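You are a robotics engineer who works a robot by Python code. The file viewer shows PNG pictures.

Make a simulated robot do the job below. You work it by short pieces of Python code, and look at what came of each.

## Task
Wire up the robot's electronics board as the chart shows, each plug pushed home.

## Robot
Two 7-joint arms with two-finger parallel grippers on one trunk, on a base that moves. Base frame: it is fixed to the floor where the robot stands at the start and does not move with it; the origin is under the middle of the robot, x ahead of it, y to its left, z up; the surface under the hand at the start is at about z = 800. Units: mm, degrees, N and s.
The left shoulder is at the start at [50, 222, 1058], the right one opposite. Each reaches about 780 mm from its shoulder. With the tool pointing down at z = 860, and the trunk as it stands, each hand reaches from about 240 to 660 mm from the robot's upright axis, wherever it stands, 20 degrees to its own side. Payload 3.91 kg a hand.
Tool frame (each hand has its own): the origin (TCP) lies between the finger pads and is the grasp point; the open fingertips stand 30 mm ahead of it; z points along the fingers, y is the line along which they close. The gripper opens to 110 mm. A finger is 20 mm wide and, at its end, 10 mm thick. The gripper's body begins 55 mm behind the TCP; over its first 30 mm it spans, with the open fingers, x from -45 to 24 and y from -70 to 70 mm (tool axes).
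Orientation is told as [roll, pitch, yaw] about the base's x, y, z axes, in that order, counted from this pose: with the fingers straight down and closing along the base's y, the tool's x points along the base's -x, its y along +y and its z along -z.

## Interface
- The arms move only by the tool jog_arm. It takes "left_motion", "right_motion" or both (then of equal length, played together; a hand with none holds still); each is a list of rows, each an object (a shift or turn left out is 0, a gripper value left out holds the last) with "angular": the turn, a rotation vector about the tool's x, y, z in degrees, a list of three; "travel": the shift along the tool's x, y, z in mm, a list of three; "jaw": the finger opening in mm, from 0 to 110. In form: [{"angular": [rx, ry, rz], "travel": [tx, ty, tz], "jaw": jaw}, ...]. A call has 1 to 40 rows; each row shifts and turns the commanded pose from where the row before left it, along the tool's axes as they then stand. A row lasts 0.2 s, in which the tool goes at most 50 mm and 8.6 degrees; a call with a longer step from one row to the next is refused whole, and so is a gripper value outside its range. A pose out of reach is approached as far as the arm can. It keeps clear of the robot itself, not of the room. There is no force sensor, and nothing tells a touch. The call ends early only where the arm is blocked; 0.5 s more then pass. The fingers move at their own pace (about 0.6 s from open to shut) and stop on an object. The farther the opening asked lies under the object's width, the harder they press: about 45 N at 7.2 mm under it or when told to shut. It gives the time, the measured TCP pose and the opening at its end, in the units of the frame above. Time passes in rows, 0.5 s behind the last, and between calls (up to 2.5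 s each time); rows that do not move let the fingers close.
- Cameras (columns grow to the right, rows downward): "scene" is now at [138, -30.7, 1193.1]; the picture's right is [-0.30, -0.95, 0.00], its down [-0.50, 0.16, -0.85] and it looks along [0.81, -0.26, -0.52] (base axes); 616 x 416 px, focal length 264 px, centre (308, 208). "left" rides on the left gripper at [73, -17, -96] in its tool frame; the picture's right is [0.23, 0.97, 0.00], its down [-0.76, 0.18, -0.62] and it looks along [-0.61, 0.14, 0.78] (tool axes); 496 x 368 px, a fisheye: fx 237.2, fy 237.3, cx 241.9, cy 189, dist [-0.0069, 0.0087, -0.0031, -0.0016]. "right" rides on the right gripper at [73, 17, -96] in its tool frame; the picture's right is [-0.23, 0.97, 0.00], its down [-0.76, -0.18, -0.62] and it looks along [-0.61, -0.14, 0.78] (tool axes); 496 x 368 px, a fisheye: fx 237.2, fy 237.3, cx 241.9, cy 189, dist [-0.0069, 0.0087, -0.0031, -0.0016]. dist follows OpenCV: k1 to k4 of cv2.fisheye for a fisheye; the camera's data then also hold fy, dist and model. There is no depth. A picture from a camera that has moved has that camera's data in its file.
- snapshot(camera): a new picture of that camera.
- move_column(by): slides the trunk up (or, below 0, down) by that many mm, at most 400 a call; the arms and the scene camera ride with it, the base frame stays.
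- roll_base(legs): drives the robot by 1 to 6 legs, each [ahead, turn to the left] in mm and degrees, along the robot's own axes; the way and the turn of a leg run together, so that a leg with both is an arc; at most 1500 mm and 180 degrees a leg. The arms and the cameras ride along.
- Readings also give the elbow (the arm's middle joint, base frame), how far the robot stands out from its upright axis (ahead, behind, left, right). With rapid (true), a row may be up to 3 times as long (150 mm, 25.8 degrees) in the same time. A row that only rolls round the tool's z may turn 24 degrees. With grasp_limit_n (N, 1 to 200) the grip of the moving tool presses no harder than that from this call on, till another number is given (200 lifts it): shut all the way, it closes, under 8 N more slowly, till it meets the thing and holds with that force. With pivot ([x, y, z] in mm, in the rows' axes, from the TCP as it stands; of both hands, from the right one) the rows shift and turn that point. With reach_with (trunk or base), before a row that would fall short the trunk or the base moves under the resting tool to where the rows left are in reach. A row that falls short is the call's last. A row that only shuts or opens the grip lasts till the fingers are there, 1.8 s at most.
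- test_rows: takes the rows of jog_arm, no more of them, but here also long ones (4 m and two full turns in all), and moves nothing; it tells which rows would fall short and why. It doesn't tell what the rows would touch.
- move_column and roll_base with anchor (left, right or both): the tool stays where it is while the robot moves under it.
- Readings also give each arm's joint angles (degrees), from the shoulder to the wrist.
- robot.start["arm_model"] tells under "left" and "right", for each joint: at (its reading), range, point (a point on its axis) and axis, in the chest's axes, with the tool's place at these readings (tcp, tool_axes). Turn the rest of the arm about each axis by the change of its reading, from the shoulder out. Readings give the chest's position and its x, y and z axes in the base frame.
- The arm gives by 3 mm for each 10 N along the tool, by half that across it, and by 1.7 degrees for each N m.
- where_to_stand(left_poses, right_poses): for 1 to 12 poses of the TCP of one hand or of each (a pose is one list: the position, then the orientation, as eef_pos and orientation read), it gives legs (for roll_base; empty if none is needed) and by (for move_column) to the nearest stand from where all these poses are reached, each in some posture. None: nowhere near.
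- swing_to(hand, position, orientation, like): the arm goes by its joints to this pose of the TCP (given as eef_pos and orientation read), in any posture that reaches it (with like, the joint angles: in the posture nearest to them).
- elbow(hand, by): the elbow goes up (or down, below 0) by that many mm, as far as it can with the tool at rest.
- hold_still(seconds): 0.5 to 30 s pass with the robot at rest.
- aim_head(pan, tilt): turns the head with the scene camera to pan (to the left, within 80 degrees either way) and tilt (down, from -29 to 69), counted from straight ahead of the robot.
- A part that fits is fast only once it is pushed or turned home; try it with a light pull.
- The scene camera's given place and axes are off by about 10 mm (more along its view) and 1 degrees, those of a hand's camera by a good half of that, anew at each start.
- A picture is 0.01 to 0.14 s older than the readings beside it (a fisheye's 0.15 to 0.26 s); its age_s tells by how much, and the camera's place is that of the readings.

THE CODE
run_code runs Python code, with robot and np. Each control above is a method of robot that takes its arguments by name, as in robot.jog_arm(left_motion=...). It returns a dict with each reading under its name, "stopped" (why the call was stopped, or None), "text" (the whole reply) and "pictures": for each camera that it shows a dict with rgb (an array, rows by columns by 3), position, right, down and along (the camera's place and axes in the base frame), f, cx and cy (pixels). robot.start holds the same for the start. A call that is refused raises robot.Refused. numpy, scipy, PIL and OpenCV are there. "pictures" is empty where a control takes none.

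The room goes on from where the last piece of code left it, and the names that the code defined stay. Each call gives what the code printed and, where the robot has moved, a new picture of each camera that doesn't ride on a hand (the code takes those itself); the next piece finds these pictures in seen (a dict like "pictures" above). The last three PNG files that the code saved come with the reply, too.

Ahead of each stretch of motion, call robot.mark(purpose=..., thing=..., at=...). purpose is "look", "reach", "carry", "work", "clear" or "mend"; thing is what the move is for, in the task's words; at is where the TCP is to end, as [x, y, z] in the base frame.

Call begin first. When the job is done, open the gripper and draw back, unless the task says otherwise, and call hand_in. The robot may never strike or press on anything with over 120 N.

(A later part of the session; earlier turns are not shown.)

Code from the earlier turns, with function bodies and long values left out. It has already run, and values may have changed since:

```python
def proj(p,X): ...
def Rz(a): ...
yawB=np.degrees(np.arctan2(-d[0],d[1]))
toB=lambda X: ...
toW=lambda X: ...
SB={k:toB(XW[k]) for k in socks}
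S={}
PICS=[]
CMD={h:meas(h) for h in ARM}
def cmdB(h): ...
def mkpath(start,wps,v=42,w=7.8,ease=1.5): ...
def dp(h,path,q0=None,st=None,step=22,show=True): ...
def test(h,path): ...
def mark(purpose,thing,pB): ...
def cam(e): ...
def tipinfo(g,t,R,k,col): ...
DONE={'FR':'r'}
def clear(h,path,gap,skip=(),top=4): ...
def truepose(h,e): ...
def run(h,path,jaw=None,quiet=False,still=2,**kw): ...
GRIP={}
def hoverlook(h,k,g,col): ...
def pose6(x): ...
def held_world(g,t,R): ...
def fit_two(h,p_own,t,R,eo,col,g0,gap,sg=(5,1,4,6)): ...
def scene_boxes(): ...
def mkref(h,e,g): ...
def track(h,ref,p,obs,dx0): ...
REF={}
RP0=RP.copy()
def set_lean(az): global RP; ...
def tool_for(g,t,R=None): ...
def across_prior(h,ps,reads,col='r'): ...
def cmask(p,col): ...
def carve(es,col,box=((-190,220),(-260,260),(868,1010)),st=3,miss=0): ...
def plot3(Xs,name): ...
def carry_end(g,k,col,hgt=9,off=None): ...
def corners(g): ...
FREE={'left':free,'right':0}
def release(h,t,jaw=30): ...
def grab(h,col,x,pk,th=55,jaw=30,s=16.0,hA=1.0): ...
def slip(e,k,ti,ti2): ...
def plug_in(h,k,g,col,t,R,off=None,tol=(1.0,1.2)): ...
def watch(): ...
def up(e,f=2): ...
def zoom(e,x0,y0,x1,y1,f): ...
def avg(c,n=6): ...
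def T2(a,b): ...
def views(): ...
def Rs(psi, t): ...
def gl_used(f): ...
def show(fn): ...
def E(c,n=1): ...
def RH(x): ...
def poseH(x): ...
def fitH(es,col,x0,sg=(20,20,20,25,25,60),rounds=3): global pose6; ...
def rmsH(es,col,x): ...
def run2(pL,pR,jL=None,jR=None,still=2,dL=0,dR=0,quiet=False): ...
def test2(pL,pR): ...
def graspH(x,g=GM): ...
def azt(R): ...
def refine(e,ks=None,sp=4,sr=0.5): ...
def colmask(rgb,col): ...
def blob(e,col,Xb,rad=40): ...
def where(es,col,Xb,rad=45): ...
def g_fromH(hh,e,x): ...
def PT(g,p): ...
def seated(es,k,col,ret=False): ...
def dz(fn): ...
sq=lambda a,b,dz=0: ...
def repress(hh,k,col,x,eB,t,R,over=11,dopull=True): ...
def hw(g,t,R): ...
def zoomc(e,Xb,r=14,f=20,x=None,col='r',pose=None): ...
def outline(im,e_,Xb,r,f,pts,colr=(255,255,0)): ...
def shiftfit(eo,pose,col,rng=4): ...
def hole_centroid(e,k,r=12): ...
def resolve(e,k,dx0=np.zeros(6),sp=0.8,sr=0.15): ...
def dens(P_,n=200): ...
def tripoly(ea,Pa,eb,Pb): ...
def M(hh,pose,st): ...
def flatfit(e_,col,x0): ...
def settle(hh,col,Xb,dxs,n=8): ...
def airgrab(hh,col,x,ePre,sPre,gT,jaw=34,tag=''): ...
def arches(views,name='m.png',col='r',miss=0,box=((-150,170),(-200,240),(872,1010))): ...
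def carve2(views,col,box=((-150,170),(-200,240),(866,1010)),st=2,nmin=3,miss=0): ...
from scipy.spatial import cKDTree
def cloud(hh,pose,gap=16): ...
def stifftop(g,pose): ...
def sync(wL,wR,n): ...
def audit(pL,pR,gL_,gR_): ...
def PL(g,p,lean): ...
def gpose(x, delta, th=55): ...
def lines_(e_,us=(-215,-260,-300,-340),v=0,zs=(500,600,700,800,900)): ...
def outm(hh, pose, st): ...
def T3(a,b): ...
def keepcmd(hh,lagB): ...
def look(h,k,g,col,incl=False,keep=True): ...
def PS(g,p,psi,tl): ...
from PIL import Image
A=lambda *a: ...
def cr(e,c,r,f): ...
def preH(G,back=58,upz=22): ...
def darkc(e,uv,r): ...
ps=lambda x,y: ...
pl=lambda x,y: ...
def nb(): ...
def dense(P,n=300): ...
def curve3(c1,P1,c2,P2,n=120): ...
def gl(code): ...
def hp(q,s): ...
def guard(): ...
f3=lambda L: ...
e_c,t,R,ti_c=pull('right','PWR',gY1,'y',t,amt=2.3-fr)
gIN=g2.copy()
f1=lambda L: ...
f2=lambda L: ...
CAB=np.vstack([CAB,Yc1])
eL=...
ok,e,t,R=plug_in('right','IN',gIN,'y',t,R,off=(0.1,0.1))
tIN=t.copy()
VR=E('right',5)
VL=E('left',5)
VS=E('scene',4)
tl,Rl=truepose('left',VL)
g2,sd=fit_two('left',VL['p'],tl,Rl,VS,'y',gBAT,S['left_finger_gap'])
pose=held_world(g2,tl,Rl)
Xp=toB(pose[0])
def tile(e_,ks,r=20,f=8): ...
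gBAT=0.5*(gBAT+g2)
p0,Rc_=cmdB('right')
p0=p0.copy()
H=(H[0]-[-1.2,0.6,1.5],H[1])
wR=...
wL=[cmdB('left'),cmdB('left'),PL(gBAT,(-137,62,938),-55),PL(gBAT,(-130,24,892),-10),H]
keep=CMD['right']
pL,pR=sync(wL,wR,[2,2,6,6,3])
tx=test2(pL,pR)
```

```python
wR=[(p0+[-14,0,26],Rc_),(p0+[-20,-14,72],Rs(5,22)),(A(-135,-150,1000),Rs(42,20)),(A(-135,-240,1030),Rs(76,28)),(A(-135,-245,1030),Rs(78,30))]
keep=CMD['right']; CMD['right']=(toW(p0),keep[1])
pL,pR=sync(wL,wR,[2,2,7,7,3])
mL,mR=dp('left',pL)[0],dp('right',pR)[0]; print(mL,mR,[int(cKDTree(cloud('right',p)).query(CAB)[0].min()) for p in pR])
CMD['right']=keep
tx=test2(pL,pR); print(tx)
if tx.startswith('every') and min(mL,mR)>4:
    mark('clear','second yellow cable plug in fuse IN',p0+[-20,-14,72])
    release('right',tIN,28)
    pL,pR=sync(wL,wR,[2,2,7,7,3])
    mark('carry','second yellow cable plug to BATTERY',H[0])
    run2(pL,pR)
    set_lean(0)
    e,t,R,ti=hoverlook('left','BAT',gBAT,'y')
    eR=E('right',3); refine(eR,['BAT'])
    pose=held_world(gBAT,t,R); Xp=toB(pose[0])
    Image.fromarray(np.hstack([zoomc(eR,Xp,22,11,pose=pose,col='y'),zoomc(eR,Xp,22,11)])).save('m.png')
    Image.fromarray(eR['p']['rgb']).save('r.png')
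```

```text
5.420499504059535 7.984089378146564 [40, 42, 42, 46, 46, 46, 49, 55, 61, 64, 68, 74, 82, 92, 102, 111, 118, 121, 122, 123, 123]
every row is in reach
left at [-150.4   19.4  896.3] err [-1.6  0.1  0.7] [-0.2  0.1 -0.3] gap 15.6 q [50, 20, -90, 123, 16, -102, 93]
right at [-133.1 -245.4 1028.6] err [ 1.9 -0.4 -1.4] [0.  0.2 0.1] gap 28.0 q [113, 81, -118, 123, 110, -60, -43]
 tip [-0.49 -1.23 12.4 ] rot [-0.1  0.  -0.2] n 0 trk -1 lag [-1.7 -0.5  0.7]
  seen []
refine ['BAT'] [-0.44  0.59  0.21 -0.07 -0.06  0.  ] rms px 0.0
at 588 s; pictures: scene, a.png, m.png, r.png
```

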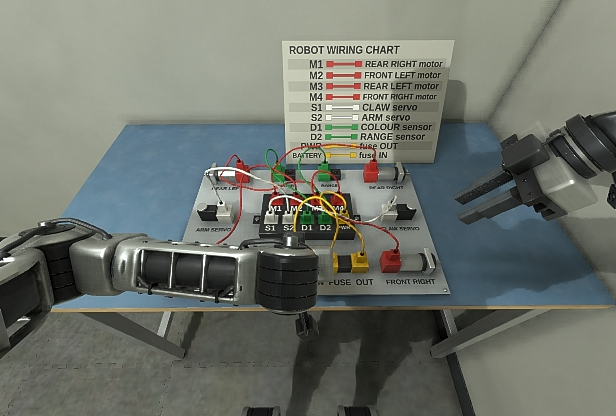

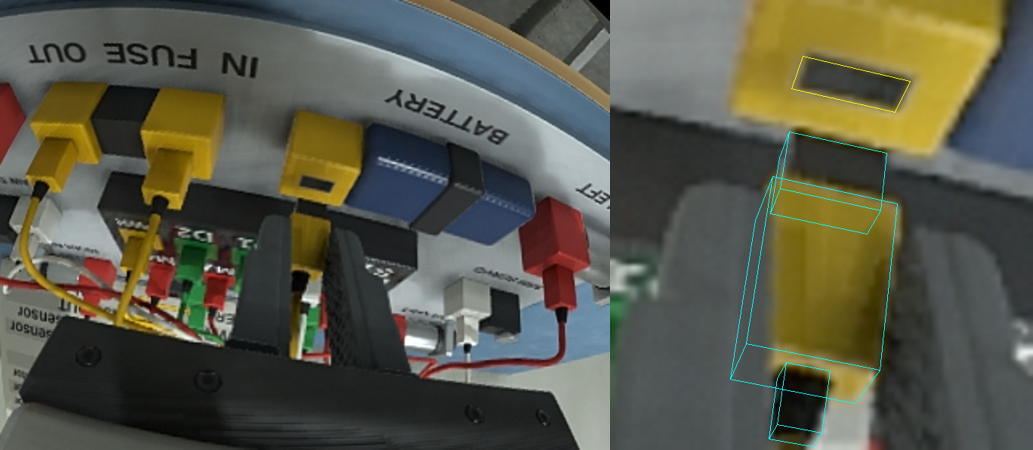

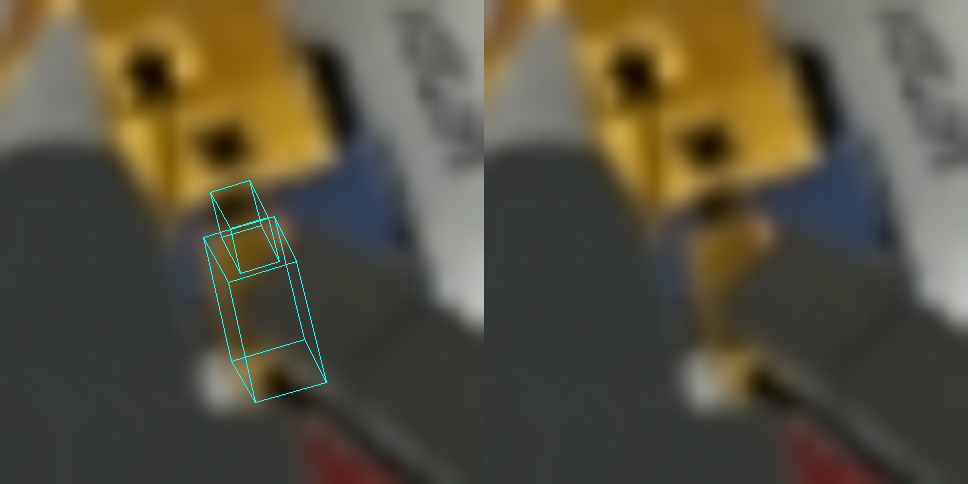

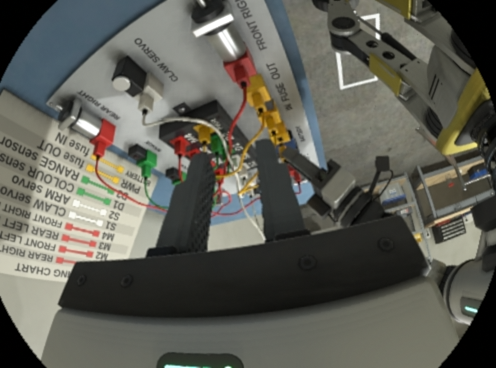

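```python
dz(hole_centroid); dz(resolve); dz(look)
```

```text
hole_centroid: np .array proj cam e call1 toW np .array SB k [] call1 call1 call2 call1 .ravel call0 =>c; int c 0 [] call1 r - =>x0; int c 1 [] call1 r - =>y0; e 'p' [] 'rgb' [] y0, y0 2 r * + build_slice2 x0, x0 2 r * + build_slice2 build_tuple2 [] .astype float call1 =>a; a .max -1 call1 a .min -1 call1 - a .max -1 call1 1 + / =>sat; sat 0.4 compare_op(<) =>m; ndi .label m call1 unpack_sequence2 =>L, n; L, r r build_tuple2 [] to_bool pop_jump_if_false(to L1) L, r r build_tuple2 [] jump_forward(to L2) L, r 1 - r 1 - build_tuple2 [] =>i; ndi .binary_dilation L, i compare_op(==) 2 ('iterations',) call2 L, i compare_op(==) L 0 compare_op(==) | & =>mm; np .median sat ndi .binary_dilation mm 1 ('iterations',) call2 mm unary_invert & [] call1 =>s0; np .clip s0, sat - s0 0.1 - / 0 1 call3 mm * =>w; 0 w, w 0.15 compare_op(<) store_subscr ndi .center_of_mass w call1 unpack_sequence2 =>cy; =>cx; np .array x0 cx + y0, cy + build_list2 call1 c build_tuple2 RET;

resolve: e 'obs' [] =>ob; np .array ob get_iter j swap2 build_list0 swap2 get_iter for_iter(to L2) =>j; toW np .array SB j [] call1 call1 list_append2 jump_backward(to L1) end_for ; swap2 =>j; call1 store_deref(W_) np .array list ob .values call0 call1 call1 store_deref(U) np .array ob get_iter j swap2 build_list0 swap2 get_iter for_iter(to L6) =>j, j; k compare_op(bool(==)) pop_jump_if_false(to L4) 0.15 jump_forward(to L5) 0.4 list_append2 jump_backward(to L3) end_for ; swap2 =>j; call1 None None build_slice2 None build_tuple2 [] store_deref(wt) U W_ dx0 e sp sr wt build_tuple7 <code object <lambda> at 0x7fc12def8e40, file "code173", line 4> make_function set_function_attribute(closure) =>f_; least_squares f_ dx0 'soft_l1' 2 ('loss', 'f_scale') call4 =>r, r; .x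 e 'dx' store_subscr r .fun .round 1 call1 RET; swap2 ; swap2 =>j; reraise0 swap2 ; swap2 =>j; reraise0

look: snap h call1 =>p; locate h, p k socks get_iter j swap2 build_list0 swap2 get_iter for_iter(to L4) =>j, j; DONE contains_op1 pop_jump_if_true(to L2) jump_backward(to L1) incl to_bool pop_jump_if_true(to L3) j, k compare_op(bool(!=)) pop_jump_if_true(to L3) jump_backward(to L1) j list_append2 jump_backward(to L1) end_for ; swap2 =>j; keep ('ks', 'keep') call5 unpack_sequence3 =>e, t; =>R; -1 =>q_; incl to_bool pop_jump_if_false(to L5) k mkref h, e g call3 build_tuple2 REF h store_subscr jump_forward(to L6) h REF contains_op0 pop_jump_if_false(to L6) REF h [] 0 [] k compare_op(bool(==)) pop_jump_if_false(to L6) track h REF h [] 1 [] p, e 'obs' [] 0.5 REF h [] 1 [] 'e' [] 'dx' [] * 0.5 e 'dx' [] * + call5 unpack_sequence2 =>d, q_; q_ 0.28 compare_op(bool(>)) pop_jump_if_false(to L6) d, e 'dx' store_subscr truepose h, e call2 unpack_sequence2 =>t, R; tipinfo g, t R, k col call5 unpack_sequence2 =>ti, ro; print ' tip' ti .round 2 call1 'rot' ro .round 1 call1 'n' len e 'obs' [] call1 'trk' round q_ 2 call2 'lag' t cmdB h call1 0 [] - .round 1 call1 call10 ; e, t R, ti build_tuple4 RET; swap2 ; swap2 =>j; reraise0
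at 588 s; pictures: none, as the robot has not moved
```

```python
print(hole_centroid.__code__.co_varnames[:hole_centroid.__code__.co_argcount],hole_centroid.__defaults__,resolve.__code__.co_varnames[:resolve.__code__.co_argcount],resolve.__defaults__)
eo_=[p_ for p_ in PICS if p_['cam']=='left' and 'OUT' in p_['obs'] and 'IN' in p_['obs']][-1]
for k_ in eo_['obs']:
    hc,cc_=hole_centroid(eo_,k_); print(k_,np.round(eo_['obs'][k_],2),hc.round(2),cc_.round(2))
hc,cc_=hole_centroid(e,'BAT'); print('now',hc.round(2),cc_.round(2),e['dx'],e is PICS[-1])
```

```text
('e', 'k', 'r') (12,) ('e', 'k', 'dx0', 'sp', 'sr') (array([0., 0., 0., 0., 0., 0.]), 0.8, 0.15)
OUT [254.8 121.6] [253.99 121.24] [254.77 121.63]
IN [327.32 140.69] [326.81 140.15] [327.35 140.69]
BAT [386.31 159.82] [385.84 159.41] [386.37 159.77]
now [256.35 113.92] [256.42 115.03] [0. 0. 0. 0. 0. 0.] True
at 588 s; pictures: none, as the robot has not moved
```

```python
e['obs']['BAT']=hc+[0.6,0.45]
print(resolve(e,'BAT'),e['dx'].round(2))
REF['left']=('BAT',mkref('left',e,gBAT))
t,R=truepose('left',e); print(tipinfo(gBAT,t,R,'BAT','y'))
ok,e,t,R=plug_in('left','BAT',gBAT,'y',t,R,off=(0,0))
```

```text
[-0.   0.1 -0.4  0.4  0.2 -0.3 -0.2 -0. ] [-0.28  0.35  0.13 -0.04 -0.03 -0.01]
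(array([-0.14470936, -1.48737564, 12.83151113]), array([-0.06522738, -0.02735461, -0.19172201]))
 tip [1.07 0.19 1.67] rot [-0.   0.   0.4] n 0 trk 0.95 lag [-0.3 -0.7  0.5]
 tip [-0.07  0.01  1.74] rot [-0.1  0.   0.4] n 0 trk 0.94 lag [-0.3 -0.6  0.6]
 tip [ 0.43  0.05 -2.09] rot [-0.2 -0.5  0.3] n 1 trk 0.92 lag [-0.3 -0.5  2.8]
 tip [ 0.43  0.   -8.79] rot [-0.4 -1.1  0.4] n 0 trk 0.89 lag [-0.8 -0.4  8.3]
 tip [ 0.34  0.06 -8.69] rot [-0.3 -0.1  0.2] n 0 trk 0.89 lag [-0.1 -0.3 -1.2]
 slip 0.05
OK
at 593 s; pictures: scene, a.png
```

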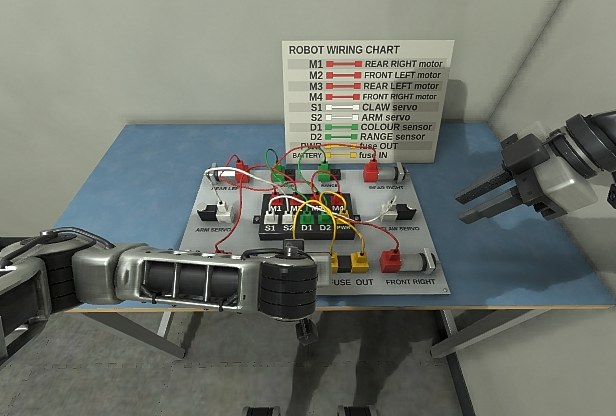

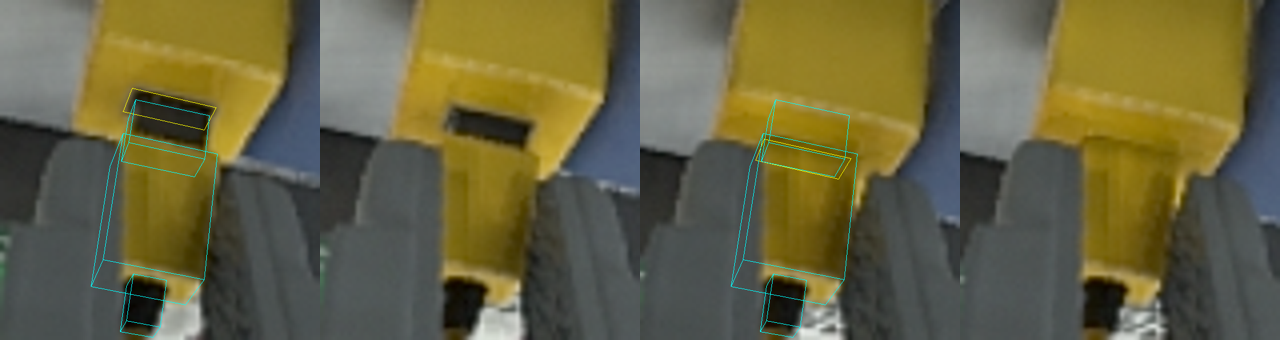

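```python
tBAT=t.copy()
VL2=E('left',5); VL2['dx']=e['dx']; VR2=E('right',5); VR2['dx']=eR['dx']
Image.fromarray(tile(VL2,['FL','ARM','IN','OUT','PWR','D2'],24,5)).save('m.png')
Image.fromarray(tile(VR2,['RR','RANGE','COL','CLAW','M4','FR'],17,7)).save('n.png')
print(DONE,len(DONE))
```

```text
{'FR': 'r', 'M4': 'r', 'RR': 'r', 'M1': 'r', 'RL': 'r', 'M3': 'r', 'ARM': 'w', 'M2': 'r', 'FL': 'r', 'RANGE': 'g', 'D2': 'g', 'COL': 'g', 'D1': 'g', 'S2': 'w', 'S1': 'w', 'CLAW': 'w', 'PWR': 'y', 'OUT': 'y', 'IN': 'y', 'BAT': 'y'} 20
at 593 s; pictures: m.png, n.png
```

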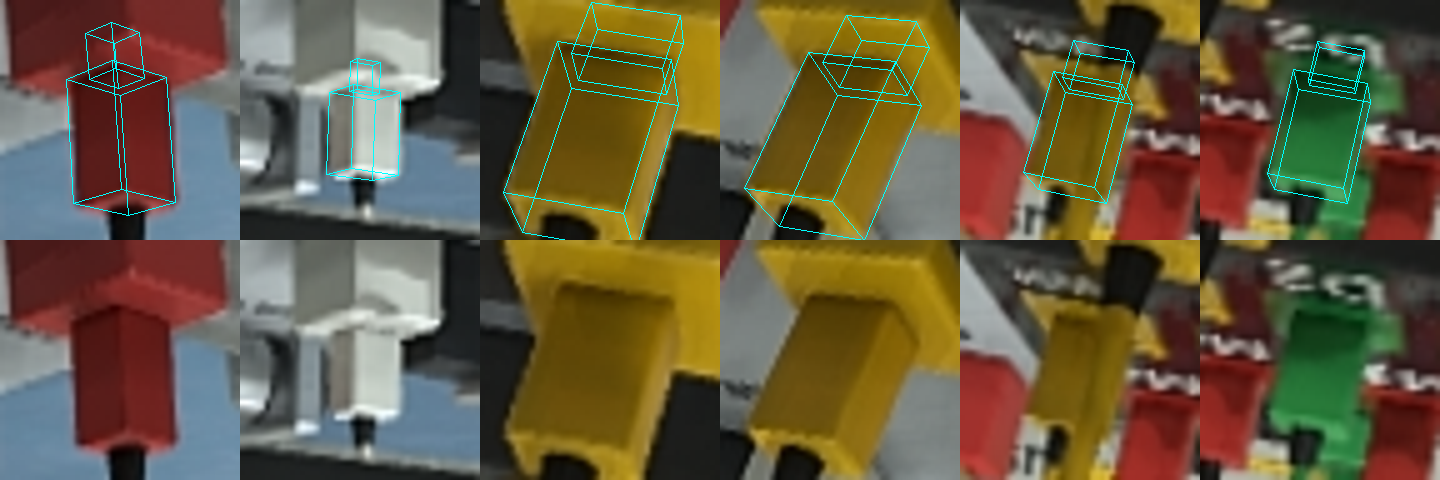

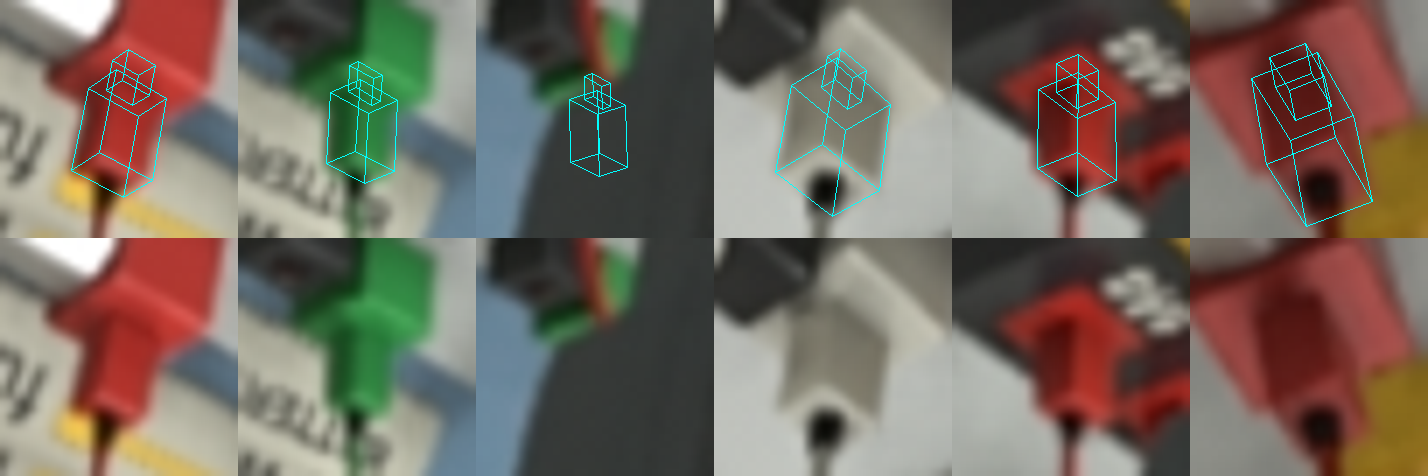

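```python
guard()
p0,Rc_=cmdB('left'); p0=p0.copy(); p0[2]=tBAT[2]-FREE['left']-0.5
wps=[(p0+[-16,0,25],Rc_),(p0+[-28,8,72],Rs(-4,25)),(A(-160,120,1015),Rs(-32,20)),(A(-105,265,1050),Rs(-62,27))]
path=mkpath((p0,Rc_),wps,v=38,w=7)
print(len(path),dp('left',path)[0],clear('left',path[1:],28),[int(cKDTree(cloud('left',p)).query(CAB)[0].min()) for p in path])
tx=test('left',path); print(tx[:100])
if tx.startswith('every'):
    mark('clear','second yellow cable plug in BATTERY',wps[-1][0])
    release('left',tBAT,28)
    path=mkpath(cmdB('left'),wps,v=38,w=7)
    run('left',path)
    VL3=E('left',5); VS3=E('scene',5); VR3=E('right',5); VR3['dx']=eR['dx']
    Image.fromarray(VL3['p']['rgb']).save('l.png')
    Image.fromarray(cr(VS3,(308,215),150,4)[150:1000]).save('m.png')
```

```text
13 3.7318523909701753 [('finger', 'plugBAT', 26.6, 0), ('finger', 'plugIN', 42.6, 0), ('finger', 'BAT', 46.5, 0), ('finger', 'bat', 49.2, 0)] [88, 95, 106, 107, 103, 94, 89, 85, 77, 74, 81, 92, 99]
every row is in reach
left at [-104.8  264.3 1050.8] err [ 0.2 -0.7  0.8] [ 0.   0.2 -0.1] gap 28.0 q [62, 79, -57, 121, 99, -72, -23] zc 1206.9
at 597 s; pictures: scene, l.png, m.png
```

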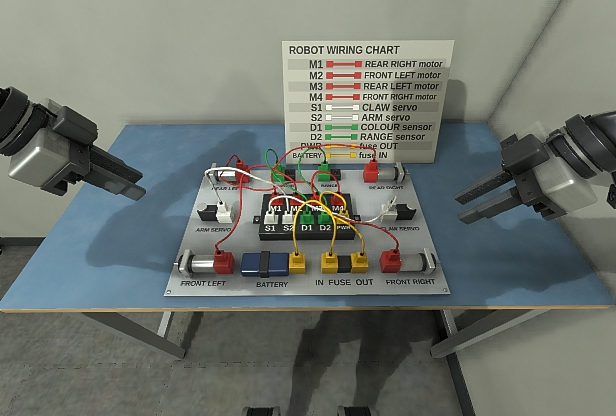

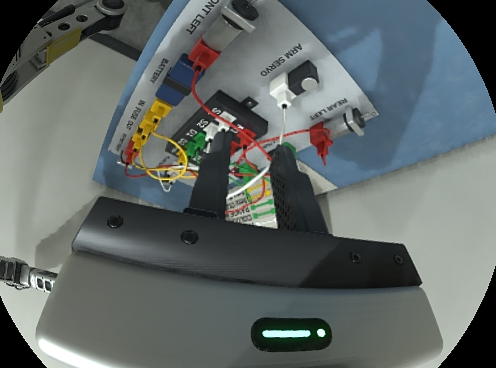

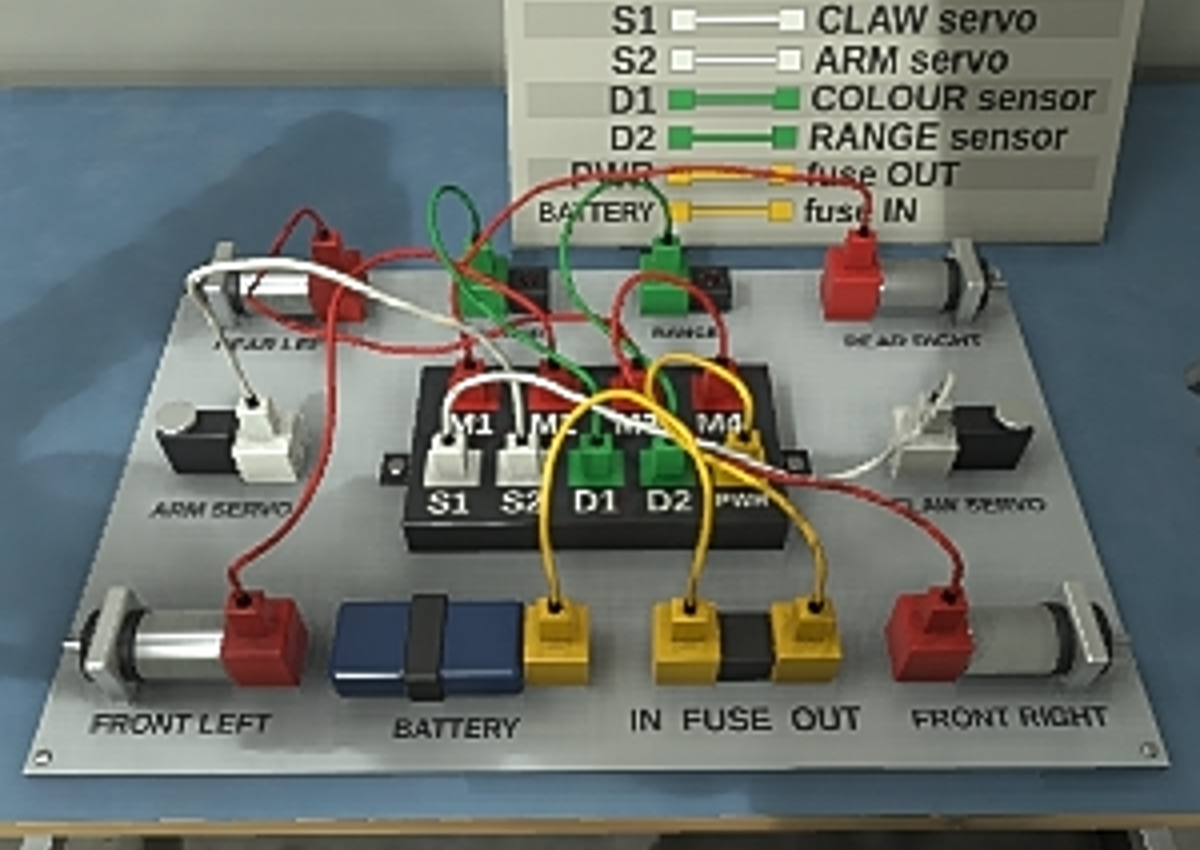

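```python
VS3['dx']=VS['dx']
for k_ in DONE:
    o_=[]
    for e_ in (VS3,VL3,VR3,VL,VL2):
        try:
            c2=np.array(proj(cam(e_),toW(np.array(SB[k_])+[0,0,10]))).ravel()
            vis=e_['cam']=='scene' or (20<c2[0]<476 and 12<c2[1]<190 and not (185<c2[0]<320 and c2[1]>135))
            o_.append(round(float(seated([e_],k_,DONE[k_])),1) if vis else None)
        except Exception as ex: o_.append('x')
    print(k_,o_)
Image.fromarray(tile(VL3,['RL','ARM','M1','FL','BAT','IN'],17,7)).save('m.png')
Image.fromarray(tile(VL,['M1','M2','M3','M4','COL','RANGE'],17,7)).save('n.png')
Image.fromarray(tile(VS3,['RL','COL','RANGE','RR','M1','M2','M3','M4'],11,8)).save('a.png')
```

```text
FR [-0.0, -1.4, -1.1, None, -0.0]
M4 [-4.4, None, 0.6, -1.7, 0.0]
RR [0.0, None, -1.1, 0.4, None]
M1 [0.1, None, None, 0.9, None]
RL [1.4, -1.0, None, None, None]
M3 [-0.9, None, None, -3.4, None]
ARM [0.2, -1.7, None, 4.5, None]
M2 [-1.0, None, None, 0.7, None]
FL [0.2, -1.4, None, None, None]
RANGE [0.9, None, 0.0, 1.0, None]
D2 [-1.0, None, None, -0.2, -0.4]
COL [-0.3, None, -5.5, 1.7, None]
D1 [-0.8, None, None, -0.1, None]
S2 [-1.0, -1.1, None, 0.4, None]
S1 [-0.4, -1.1, None, 0.9, None]
CLAW [-1.2, -3.6, -1.1, None, -0.5]
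PWR [3.3, -1.5, -0.6, None, -0.6]
OUT [-1.3, 0.1, -1.1, 6.5, -0.3]
IN [-2.4, -2.9, -0.4, 0.1, -0.4]
BAT [-0.2, -2.5, None, 0.3, None]
at 597 s; pictures: m.png, n.png, a.png
```

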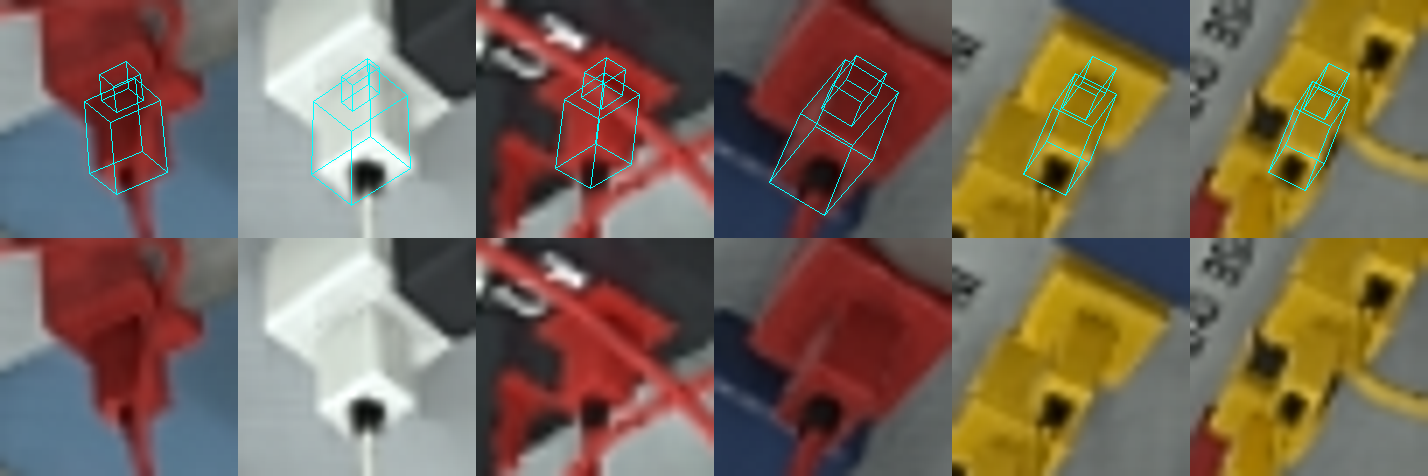

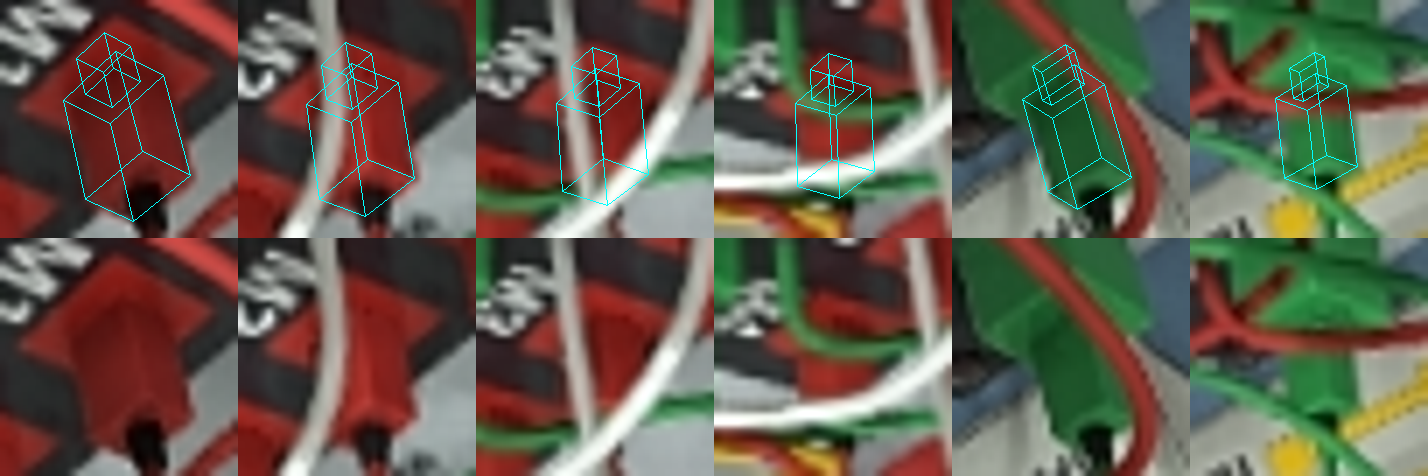

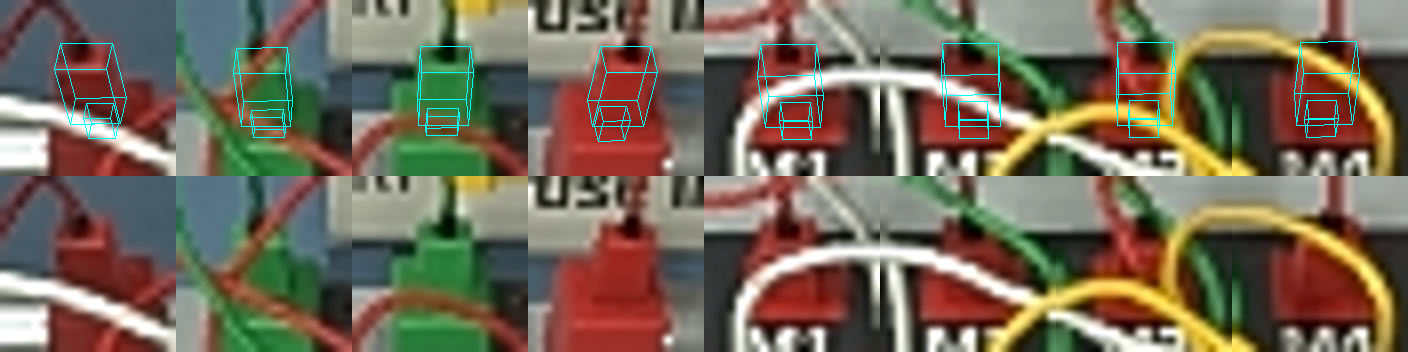

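```python
Image.fromarray(tile(VL2,['M4','M3','RANGE','RR','COL'],17,7)).save('m.png')
Image.fromarray(tile(e_c,['M3','M2','M1','COL','RANGE'],22,6)).save('n.png')
Image.fromarray(tile(VR,['M2','M1','COL','RL','ARM'],17,7)).save('a.png')
for nm,e_,ks_ in (('VL2',VL2,['M4','M3']),('VR',VR,['M2','M1','COL','ARM','S2','D1']),('e_c',e_c,['M3','M2','COL','D1','D2'])):
    print(nm,[(k_,round(float(seated([e_],k_,DONE[k_])),1)) for k_ in ks_])
```

```text
VL2 [('M4', 0.0), ('M3', -3.8)]
VR [('M2', -0.4), ('M1', -0.8), ('COL', -0.4), ('ARM', 0.3), ('S2', -0.3), ('D1', -1.1)]
e_c [('M3', 1.0), ('M2', 0.5), ('COL', 1.8), ('D1', -0.4), ('D2', -2.6)]
at 597 s; pictures: m.png, n.png, a.png
```

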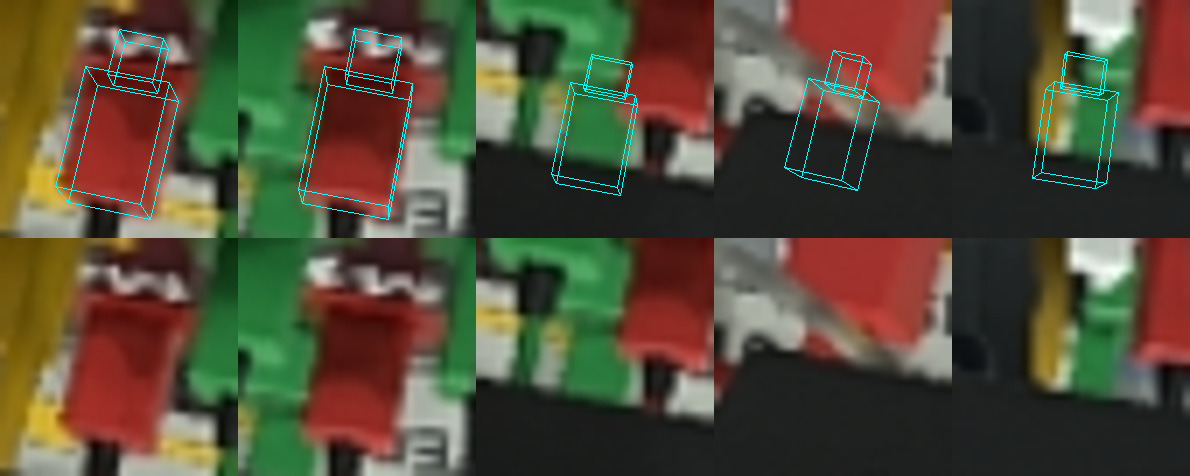

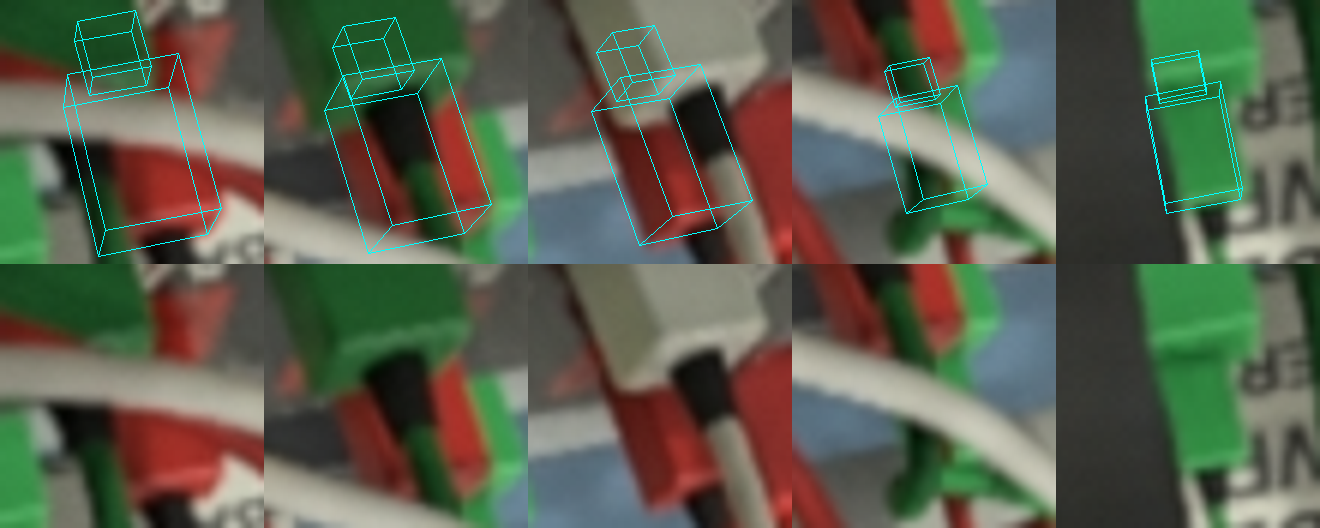

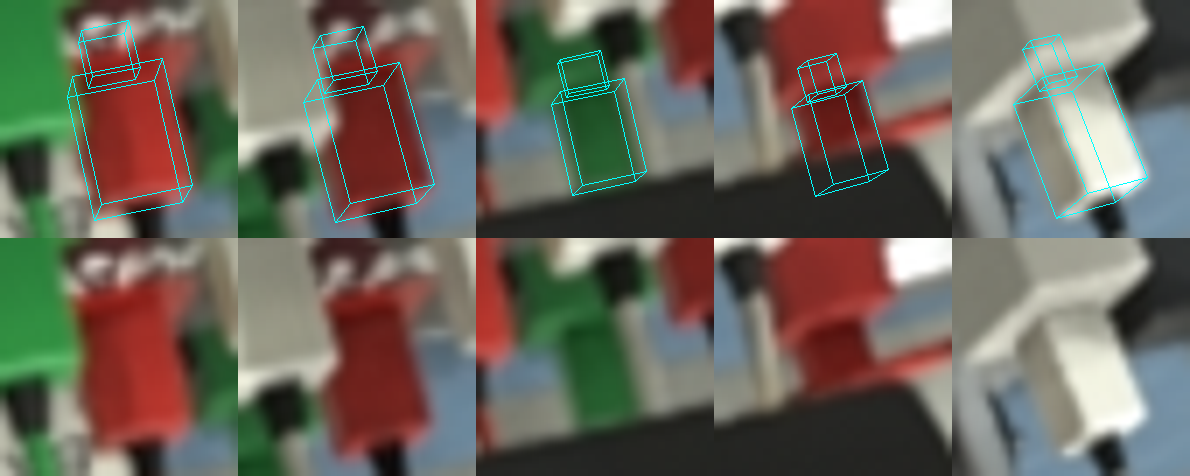

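Request:
hand_in()

```text
Handed in.
```

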